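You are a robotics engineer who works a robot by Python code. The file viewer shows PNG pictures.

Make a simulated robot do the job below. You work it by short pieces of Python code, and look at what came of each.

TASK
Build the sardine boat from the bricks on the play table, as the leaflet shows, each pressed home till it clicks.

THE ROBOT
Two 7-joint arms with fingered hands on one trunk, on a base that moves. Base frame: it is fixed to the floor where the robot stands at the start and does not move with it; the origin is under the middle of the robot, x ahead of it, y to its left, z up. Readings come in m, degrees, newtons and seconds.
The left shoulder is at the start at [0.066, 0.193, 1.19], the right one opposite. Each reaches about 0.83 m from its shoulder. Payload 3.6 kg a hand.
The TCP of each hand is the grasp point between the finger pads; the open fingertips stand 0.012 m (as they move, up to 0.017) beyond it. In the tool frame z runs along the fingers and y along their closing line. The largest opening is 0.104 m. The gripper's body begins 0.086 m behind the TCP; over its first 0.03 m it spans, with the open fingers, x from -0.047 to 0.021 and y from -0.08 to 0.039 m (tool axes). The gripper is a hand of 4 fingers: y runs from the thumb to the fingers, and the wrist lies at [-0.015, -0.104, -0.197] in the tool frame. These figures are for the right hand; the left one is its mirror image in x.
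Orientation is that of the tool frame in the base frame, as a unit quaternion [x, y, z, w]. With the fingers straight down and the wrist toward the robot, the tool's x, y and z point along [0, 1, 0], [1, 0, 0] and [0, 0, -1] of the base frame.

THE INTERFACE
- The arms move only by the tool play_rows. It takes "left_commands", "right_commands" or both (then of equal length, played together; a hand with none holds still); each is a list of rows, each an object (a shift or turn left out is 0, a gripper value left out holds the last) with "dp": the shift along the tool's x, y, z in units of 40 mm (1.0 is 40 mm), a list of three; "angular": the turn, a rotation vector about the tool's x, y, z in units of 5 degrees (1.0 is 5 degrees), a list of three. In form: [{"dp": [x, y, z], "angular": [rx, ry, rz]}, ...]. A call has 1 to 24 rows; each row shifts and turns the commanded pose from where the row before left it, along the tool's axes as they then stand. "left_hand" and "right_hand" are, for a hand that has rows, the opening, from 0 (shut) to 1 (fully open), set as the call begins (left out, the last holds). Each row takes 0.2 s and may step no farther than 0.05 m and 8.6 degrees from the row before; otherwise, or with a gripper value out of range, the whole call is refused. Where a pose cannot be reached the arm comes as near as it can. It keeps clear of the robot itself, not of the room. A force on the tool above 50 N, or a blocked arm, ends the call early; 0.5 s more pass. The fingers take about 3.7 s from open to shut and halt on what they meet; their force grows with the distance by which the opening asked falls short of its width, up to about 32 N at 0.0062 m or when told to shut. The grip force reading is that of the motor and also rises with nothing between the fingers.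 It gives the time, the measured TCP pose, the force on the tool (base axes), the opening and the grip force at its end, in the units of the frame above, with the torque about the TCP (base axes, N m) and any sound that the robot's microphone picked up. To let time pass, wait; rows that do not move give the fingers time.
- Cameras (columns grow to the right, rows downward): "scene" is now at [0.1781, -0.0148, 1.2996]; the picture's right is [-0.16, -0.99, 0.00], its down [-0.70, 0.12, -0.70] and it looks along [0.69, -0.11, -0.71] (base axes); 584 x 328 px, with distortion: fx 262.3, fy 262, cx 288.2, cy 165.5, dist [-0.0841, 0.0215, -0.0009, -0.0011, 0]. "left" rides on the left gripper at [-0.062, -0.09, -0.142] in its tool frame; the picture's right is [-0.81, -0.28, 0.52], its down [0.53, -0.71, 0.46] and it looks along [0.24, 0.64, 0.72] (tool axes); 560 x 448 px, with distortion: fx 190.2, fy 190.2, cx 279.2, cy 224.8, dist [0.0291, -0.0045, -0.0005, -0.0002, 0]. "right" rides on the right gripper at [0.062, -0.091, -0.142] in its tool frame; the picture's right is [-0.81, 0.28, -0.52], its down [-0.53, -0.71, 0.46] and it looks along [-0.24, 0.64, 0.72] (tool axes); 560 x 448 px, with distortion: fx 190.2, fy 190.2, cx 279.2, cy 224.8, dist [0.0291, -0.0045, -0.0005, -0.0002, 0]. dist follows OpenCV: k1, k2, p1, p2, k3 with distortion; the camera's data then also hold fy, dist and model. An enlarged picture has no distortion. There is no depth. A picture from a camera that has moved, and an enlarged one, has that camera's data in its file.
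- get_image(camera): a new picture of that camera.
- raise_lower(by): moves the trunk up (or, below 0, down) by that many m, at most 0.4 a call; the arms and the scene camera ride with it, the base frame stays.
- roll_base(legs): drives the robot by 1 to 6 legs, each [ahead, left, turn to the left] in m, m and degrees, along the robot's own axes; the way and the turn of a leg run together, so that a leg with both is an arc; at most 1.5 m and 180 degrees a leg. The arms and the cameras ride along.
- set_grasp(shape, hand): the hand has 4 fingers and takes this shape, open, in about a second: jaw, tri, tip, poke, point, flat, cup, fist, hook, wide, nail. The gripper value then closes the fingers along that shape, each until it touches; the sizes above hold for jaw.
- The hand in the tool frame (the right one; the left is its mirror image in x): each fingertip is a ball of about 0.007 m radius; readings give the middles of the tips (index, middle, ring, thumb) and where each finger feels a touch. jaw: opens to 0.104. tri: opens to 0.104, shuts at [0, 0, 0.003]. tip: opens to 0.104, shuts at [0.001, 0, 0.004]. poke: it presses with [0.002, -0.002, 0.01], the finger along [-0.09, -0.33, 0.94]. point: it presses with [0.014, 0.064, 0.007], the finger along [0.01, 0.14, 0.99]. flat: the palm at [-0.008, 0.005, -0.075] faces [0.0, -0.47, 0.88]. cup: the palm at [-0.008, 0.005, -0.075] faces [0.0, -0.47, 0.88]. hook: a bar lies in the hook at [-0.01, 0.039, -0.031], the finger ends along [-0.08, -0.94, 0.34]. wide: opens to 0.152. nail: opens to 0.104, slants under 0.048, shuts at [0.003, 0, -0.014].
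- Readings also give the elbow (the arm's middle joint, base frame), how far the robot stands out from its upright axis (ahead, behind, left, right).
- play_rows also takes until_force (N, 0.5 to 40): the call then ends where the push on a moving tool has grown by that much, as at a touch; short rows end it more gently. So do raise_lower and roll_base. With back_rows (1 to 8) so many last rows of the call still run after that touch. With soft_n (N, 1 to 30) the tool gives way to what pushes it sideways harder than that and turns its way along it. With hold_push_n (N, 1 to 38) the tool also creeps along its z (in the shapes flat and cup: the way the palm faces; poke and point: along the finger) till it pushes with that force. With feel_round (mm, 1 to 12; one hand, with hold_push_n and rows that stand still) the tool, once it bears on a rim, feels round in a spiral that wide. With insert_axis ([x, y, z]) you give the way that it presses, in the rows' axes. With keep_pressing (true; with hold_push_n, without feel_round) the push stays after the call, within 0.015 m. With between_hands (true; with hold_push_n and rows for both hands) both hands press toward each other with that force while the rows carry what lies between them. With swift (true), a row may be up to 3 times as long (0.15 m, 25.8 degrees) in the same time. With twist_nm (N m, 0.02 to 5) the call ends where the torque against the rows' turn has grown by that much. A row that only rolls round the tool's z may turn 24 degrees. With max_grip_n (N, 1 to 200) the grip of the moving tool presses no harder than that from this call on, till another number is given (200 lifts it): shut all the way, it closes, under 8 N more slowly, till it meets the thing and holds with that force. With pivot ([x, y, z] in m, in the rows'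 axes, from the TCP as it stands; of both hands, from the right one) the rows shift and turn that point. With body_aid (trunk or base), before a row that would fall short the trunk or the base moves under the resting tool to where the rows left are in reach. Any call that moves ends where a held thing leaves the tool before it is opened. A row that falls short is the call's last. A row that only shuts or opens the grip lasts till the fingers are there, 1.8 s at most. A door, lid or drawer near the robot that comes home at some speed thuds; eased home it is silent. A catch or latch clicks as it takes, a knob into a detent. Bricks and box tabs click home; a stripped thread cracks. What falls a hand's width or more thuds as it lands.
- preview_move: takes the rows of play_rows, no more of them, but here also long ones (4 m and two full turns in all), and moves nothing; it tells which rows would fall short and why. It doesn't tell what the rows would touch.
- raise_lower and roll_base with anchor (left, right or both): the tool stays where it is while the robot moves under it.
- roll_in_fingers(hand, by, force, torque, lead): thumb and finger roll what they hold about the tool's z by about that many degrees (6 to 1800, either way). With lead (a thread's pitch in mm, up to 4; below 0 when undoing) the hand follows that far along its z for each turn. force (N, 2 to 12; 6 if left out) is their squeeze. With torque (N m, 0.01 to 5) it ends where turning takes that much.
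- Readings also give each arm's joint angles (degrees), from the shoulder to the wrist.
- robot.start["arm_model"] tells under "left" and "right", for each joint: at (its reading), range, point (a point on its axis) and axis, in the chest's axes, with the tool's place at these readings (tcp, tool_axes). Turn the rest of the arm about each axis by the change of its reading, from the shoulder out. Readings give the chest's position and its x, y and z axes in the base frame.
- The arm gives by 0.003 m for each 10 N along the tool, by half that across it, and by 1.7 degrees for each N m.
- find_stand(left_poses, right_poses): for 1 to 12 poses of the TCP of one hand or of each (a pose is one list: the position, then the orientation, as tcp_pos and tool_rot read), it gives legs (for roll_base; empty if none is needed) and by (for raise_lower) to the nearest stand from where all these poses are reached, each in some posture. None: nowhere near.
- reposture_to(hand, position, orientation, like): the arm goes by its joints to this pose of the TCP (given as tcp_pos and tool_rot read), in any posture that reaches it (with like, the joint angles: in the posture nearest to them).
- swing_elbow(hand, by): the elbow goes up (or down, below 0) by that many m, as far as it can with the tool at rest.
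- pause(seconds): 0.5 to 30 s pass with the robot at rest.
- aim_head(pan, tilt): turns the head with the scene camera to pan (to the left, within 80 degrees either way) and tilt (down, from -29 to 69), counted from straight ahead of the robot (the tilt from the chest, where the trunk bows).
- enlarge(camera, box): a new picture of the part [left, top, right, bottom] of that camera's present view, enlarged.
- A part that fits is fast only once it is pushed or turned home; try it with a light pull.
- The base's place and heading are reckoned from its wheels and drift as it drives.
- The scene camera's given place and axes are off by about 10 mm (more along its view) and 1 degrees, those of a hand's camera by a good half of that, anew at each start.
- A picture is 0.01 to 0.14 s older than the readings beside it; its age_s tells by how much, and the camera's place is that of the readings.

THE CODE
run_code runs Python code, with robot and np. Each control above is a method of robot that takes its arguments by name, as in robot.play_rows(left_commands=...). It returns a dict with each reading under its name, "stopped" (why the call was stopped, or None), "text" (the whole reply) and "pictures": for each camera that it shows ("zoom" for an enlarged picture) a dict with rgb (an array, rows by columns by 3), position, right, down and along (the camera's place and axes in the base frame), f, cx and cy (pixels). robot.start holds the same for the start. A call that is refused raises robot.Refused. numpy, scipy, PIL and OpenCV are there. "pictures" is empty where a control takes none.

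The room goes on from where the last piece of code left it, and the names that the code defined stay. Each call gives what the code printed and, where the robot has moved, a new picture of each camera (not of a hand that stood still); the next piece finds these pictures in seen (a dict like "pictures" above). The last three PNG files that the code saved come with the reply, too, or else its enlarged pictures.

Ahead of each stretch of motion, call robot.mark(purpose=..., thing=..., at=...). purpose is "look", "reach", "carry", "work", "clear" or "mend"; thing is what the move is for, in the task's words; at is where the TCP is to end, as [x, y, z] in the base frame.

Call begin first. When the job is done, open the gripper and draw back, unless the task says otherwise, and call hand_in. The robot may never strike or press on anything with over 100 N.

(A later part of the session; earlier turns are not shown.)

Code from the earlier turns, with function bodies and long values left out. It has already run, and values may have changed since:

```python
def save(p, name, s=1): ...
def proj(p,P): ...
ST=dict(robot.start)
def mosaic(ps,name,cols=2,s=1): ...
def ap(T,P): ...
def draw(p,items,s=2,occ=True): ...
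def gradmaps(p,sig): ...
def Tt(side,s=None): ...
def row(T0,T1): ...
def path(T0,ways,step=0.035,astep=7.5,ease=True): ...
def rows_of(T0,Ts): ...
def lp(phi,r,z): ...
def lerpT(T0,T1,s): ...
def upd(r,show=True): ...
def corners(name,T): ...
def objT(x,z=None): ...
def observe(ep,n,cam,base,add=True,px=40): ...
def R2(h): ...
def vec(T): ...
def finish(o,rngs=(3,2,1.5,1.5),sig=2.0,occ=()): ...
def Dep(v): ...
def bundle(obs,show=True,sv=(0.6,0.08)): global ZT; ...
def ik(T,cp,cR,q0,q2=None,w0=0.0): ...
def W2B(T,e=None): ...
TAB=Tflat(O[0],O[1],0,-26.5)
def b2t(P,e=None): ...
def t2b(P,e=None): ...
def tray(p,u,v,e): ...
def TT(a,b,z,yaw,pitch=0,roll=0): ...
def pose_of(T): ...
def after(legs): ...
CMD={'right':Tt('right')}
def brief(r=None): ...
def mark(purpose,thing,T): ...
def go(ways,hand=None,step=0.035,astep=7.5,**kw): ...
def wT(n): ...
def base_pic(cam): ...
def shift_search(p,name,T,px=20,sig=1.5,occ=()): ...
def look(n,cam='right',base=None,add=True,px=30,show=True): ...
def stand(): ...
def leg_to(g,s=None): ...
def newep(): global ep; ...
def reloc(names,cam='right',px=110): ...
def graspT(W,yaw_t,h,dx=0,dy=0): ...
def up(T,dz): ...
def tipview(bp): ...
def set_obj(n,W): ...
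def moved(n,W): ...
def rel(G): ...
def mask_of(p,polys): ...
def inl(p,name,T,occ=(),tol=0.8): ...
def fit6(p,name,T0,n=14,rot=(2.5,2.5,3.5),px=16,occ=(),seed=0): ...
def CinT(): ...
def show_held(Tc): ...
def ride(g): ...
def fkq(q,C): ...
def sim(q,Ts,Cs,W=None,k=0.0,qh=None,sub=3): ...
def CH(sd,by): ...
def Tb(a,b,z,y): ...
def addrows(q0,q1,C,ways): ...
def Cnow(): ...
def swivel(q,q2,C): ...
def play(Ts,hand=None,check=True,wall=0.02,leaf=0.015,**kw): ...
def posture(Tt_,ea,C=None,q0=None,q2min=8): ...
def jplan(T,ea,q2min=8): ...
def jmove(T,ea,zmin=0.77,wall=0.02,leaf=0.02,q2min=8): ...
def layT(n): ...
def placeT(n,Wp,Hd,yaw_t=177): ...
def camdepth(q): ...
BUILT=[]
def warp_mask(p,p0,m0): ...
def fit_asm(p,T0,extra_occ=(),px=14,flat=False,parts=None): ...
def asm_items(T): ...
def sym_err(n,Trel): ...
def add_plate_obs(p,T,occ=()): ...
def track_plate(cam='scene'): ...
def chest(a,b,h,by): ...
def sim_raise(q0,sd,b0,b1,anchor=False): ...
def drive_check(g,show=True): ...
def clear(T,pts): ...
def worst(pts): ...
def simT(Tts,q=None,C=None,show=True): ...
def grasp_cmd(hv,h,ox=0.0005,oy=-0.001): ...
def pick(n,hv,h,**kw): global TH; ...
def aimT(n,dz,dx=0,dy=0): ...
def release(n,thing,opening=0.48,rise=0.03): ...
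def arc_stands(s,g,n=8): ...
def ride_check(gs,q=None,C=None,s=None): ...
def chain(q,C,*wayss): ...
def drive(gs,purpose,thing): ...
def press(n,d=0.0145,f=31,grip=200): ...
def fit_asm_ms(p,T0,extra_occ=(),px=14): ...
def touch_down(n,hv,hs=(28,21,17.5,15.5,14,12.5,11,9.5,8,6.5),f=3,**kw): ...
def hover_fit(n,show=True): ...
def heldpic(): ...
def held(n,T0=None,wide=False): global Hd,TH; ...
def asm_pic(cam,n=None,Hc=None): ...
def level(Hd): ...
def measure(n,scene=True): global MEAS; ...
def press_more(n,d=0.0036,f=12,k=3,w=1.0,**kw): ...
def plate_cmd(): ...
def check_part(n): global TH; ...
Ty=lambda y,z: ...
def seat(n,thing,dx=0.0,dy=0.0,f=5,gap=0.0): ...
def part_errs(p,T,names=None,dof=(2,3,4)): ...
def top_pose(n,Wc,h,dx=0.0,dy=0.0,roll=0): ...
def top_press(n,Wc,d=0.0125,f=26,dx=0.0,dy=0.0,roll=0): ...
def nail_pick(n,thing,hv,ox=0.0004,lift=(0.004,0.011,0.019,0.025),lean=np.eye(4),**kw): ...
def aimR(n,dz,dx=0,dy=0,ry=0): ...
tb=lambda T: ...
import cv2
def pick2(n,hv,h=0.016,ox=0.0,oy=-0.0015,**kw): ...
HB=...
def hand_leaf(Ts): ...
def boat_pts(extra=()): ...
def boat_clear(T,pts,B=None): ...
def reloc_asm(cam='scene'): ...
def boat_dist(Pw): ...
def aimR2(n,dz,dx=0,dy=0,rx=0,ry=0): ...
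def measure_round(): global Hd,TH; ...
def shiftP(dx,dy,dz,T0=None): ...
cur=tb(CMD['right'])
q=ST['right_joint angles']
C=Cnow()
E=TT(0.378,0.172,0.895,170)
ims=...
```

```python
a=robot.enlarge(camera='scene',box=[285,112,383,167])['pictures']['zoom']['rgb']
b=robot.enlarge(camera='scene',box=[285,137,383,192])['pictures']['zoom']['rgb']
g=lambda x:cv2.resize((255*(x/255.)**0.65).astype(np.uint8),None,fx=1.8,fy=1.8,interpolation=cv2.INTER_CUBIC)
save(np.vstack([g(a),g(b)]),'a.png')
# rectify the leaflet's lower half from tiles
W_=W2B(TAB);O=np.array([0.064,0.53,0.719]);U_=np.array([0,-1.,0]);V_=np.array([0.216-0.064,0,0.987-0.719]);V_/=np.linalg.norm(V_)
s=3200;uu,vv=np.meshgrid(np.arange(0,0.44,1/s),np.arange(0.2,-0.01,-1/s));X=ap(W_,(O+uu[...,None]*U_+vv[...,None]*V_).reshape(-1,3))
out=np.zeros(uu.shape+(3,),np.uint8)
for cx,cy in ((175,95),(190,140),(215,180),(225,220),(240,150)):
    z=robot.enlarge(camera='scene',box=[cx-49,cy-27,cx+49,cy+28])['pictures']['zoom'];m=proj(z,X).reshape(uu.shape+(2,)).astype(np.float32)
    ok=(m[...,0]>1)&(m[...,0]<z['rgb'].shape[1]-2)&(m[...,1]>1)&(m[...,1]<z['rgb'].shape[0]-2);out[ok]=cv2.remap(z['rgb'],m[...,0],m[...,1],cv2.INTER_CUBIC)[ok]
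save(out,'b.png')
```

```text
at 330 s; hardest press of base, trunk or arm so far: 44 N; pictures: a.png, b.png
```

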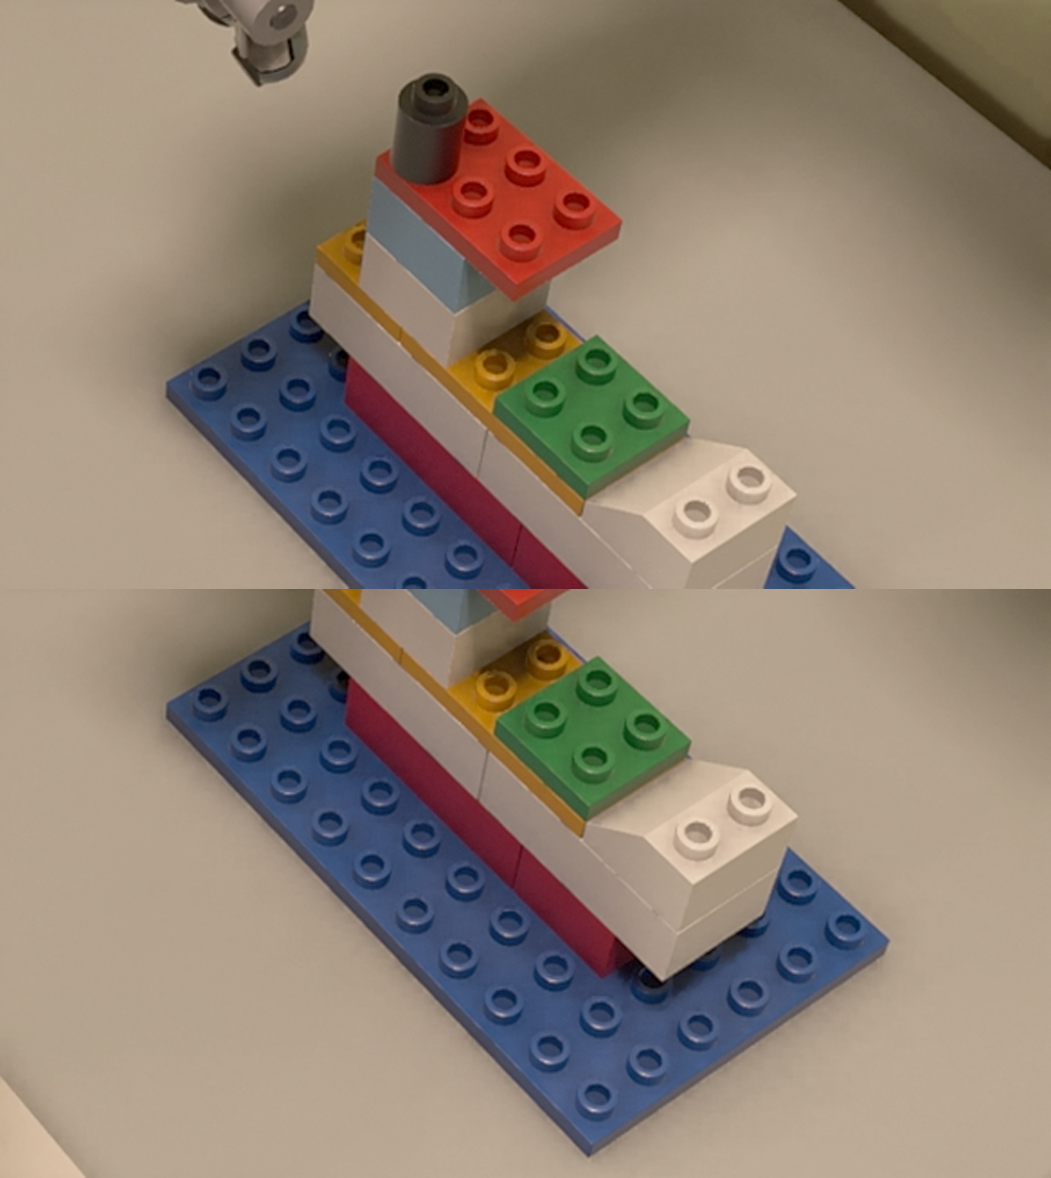

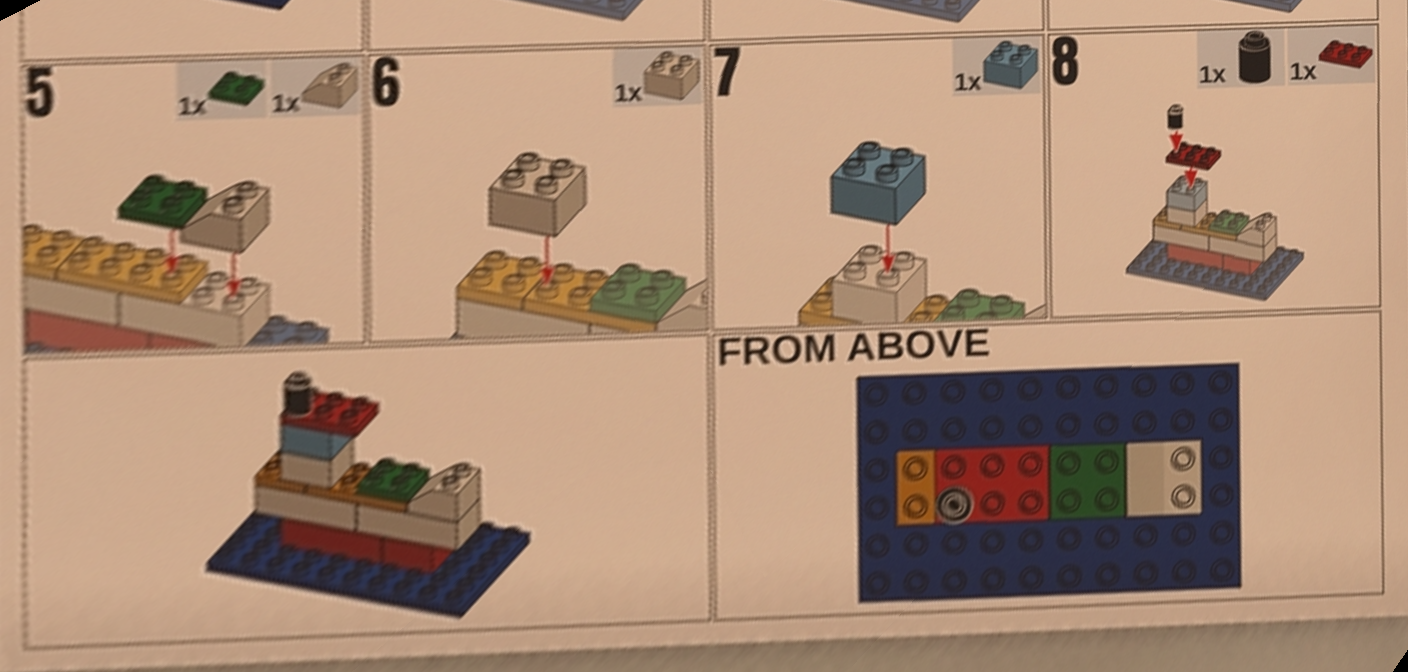

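```python
E=TT(0.30,0.01,0.90,174);ways=[TT(0.335,0.10,0.90,172),E]
Ts=path(CMD['right'],ways);print(hand_leaf(Ts),boat_dist(ap(E,HB)))
out=sim(ST['right_joint angles'],[tb(T) for T in Ts],Cnow());wv=min(worst(p) for _,_,p in out);print(wv);assert wv>0.012 and hand_leaf(Ts)>0.04
mark('clear','sardine boat',E)
r=play(Ts,hand=1.0)
p,T=asm_pic('scene');save(p['rgb'],'a.png')
```

```text
0.05469113024441411 0.11687906232015889
0.023024487591030443
  sim: wall 0.043 fore (worst 0.023) leaf 0.049 knuck table 0.237 err 0.000 elbow [ 0.481 -0.255  1.02 ] q [ -9.  50.  38. 133.  95. -89. -58.] min q2,q4,q6 [ 50.  96. -89.]
t 331.6 tcp_t [0.302  0.0093 0.8994] yaw_t 173.9 elbow_t [ 0.481 -0.257  1.022] q [-9.0, 49.7, 38.1, 132.6, 95.3, -89.1, -58.4]
  F [-0.8, -0.3, 0.8] M [-0.02, 0.02, 0.0] open 0.099 grip 0.1 tips [[0.0088, 0.0588, 0.0028], [-0.0091, 0.0587, 0.0043], [-0.0253, -0.0078, -0.0554], [0.0004, -0.0588, 0.0024]]
  > hardest press of base, trunk or arm so far: 44 N
  > stops so far: 2
  plate scene e 0.26 1798 d [-0.22 -0.3   1.15  0.   -0.11 -0.24]
at 332 s; hardest press of base, trunk or arm so far: 44 N; pictures: scene, right, a.png
```

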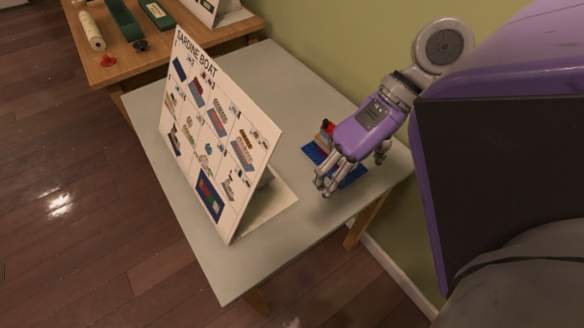

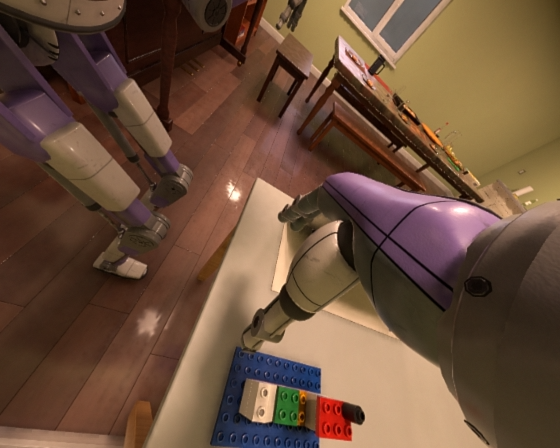

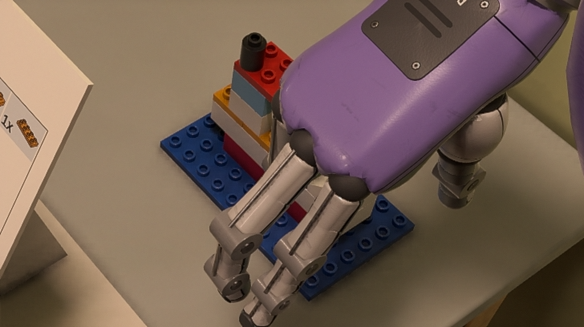

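Request:
hand_in()

```text
Handed in.
```

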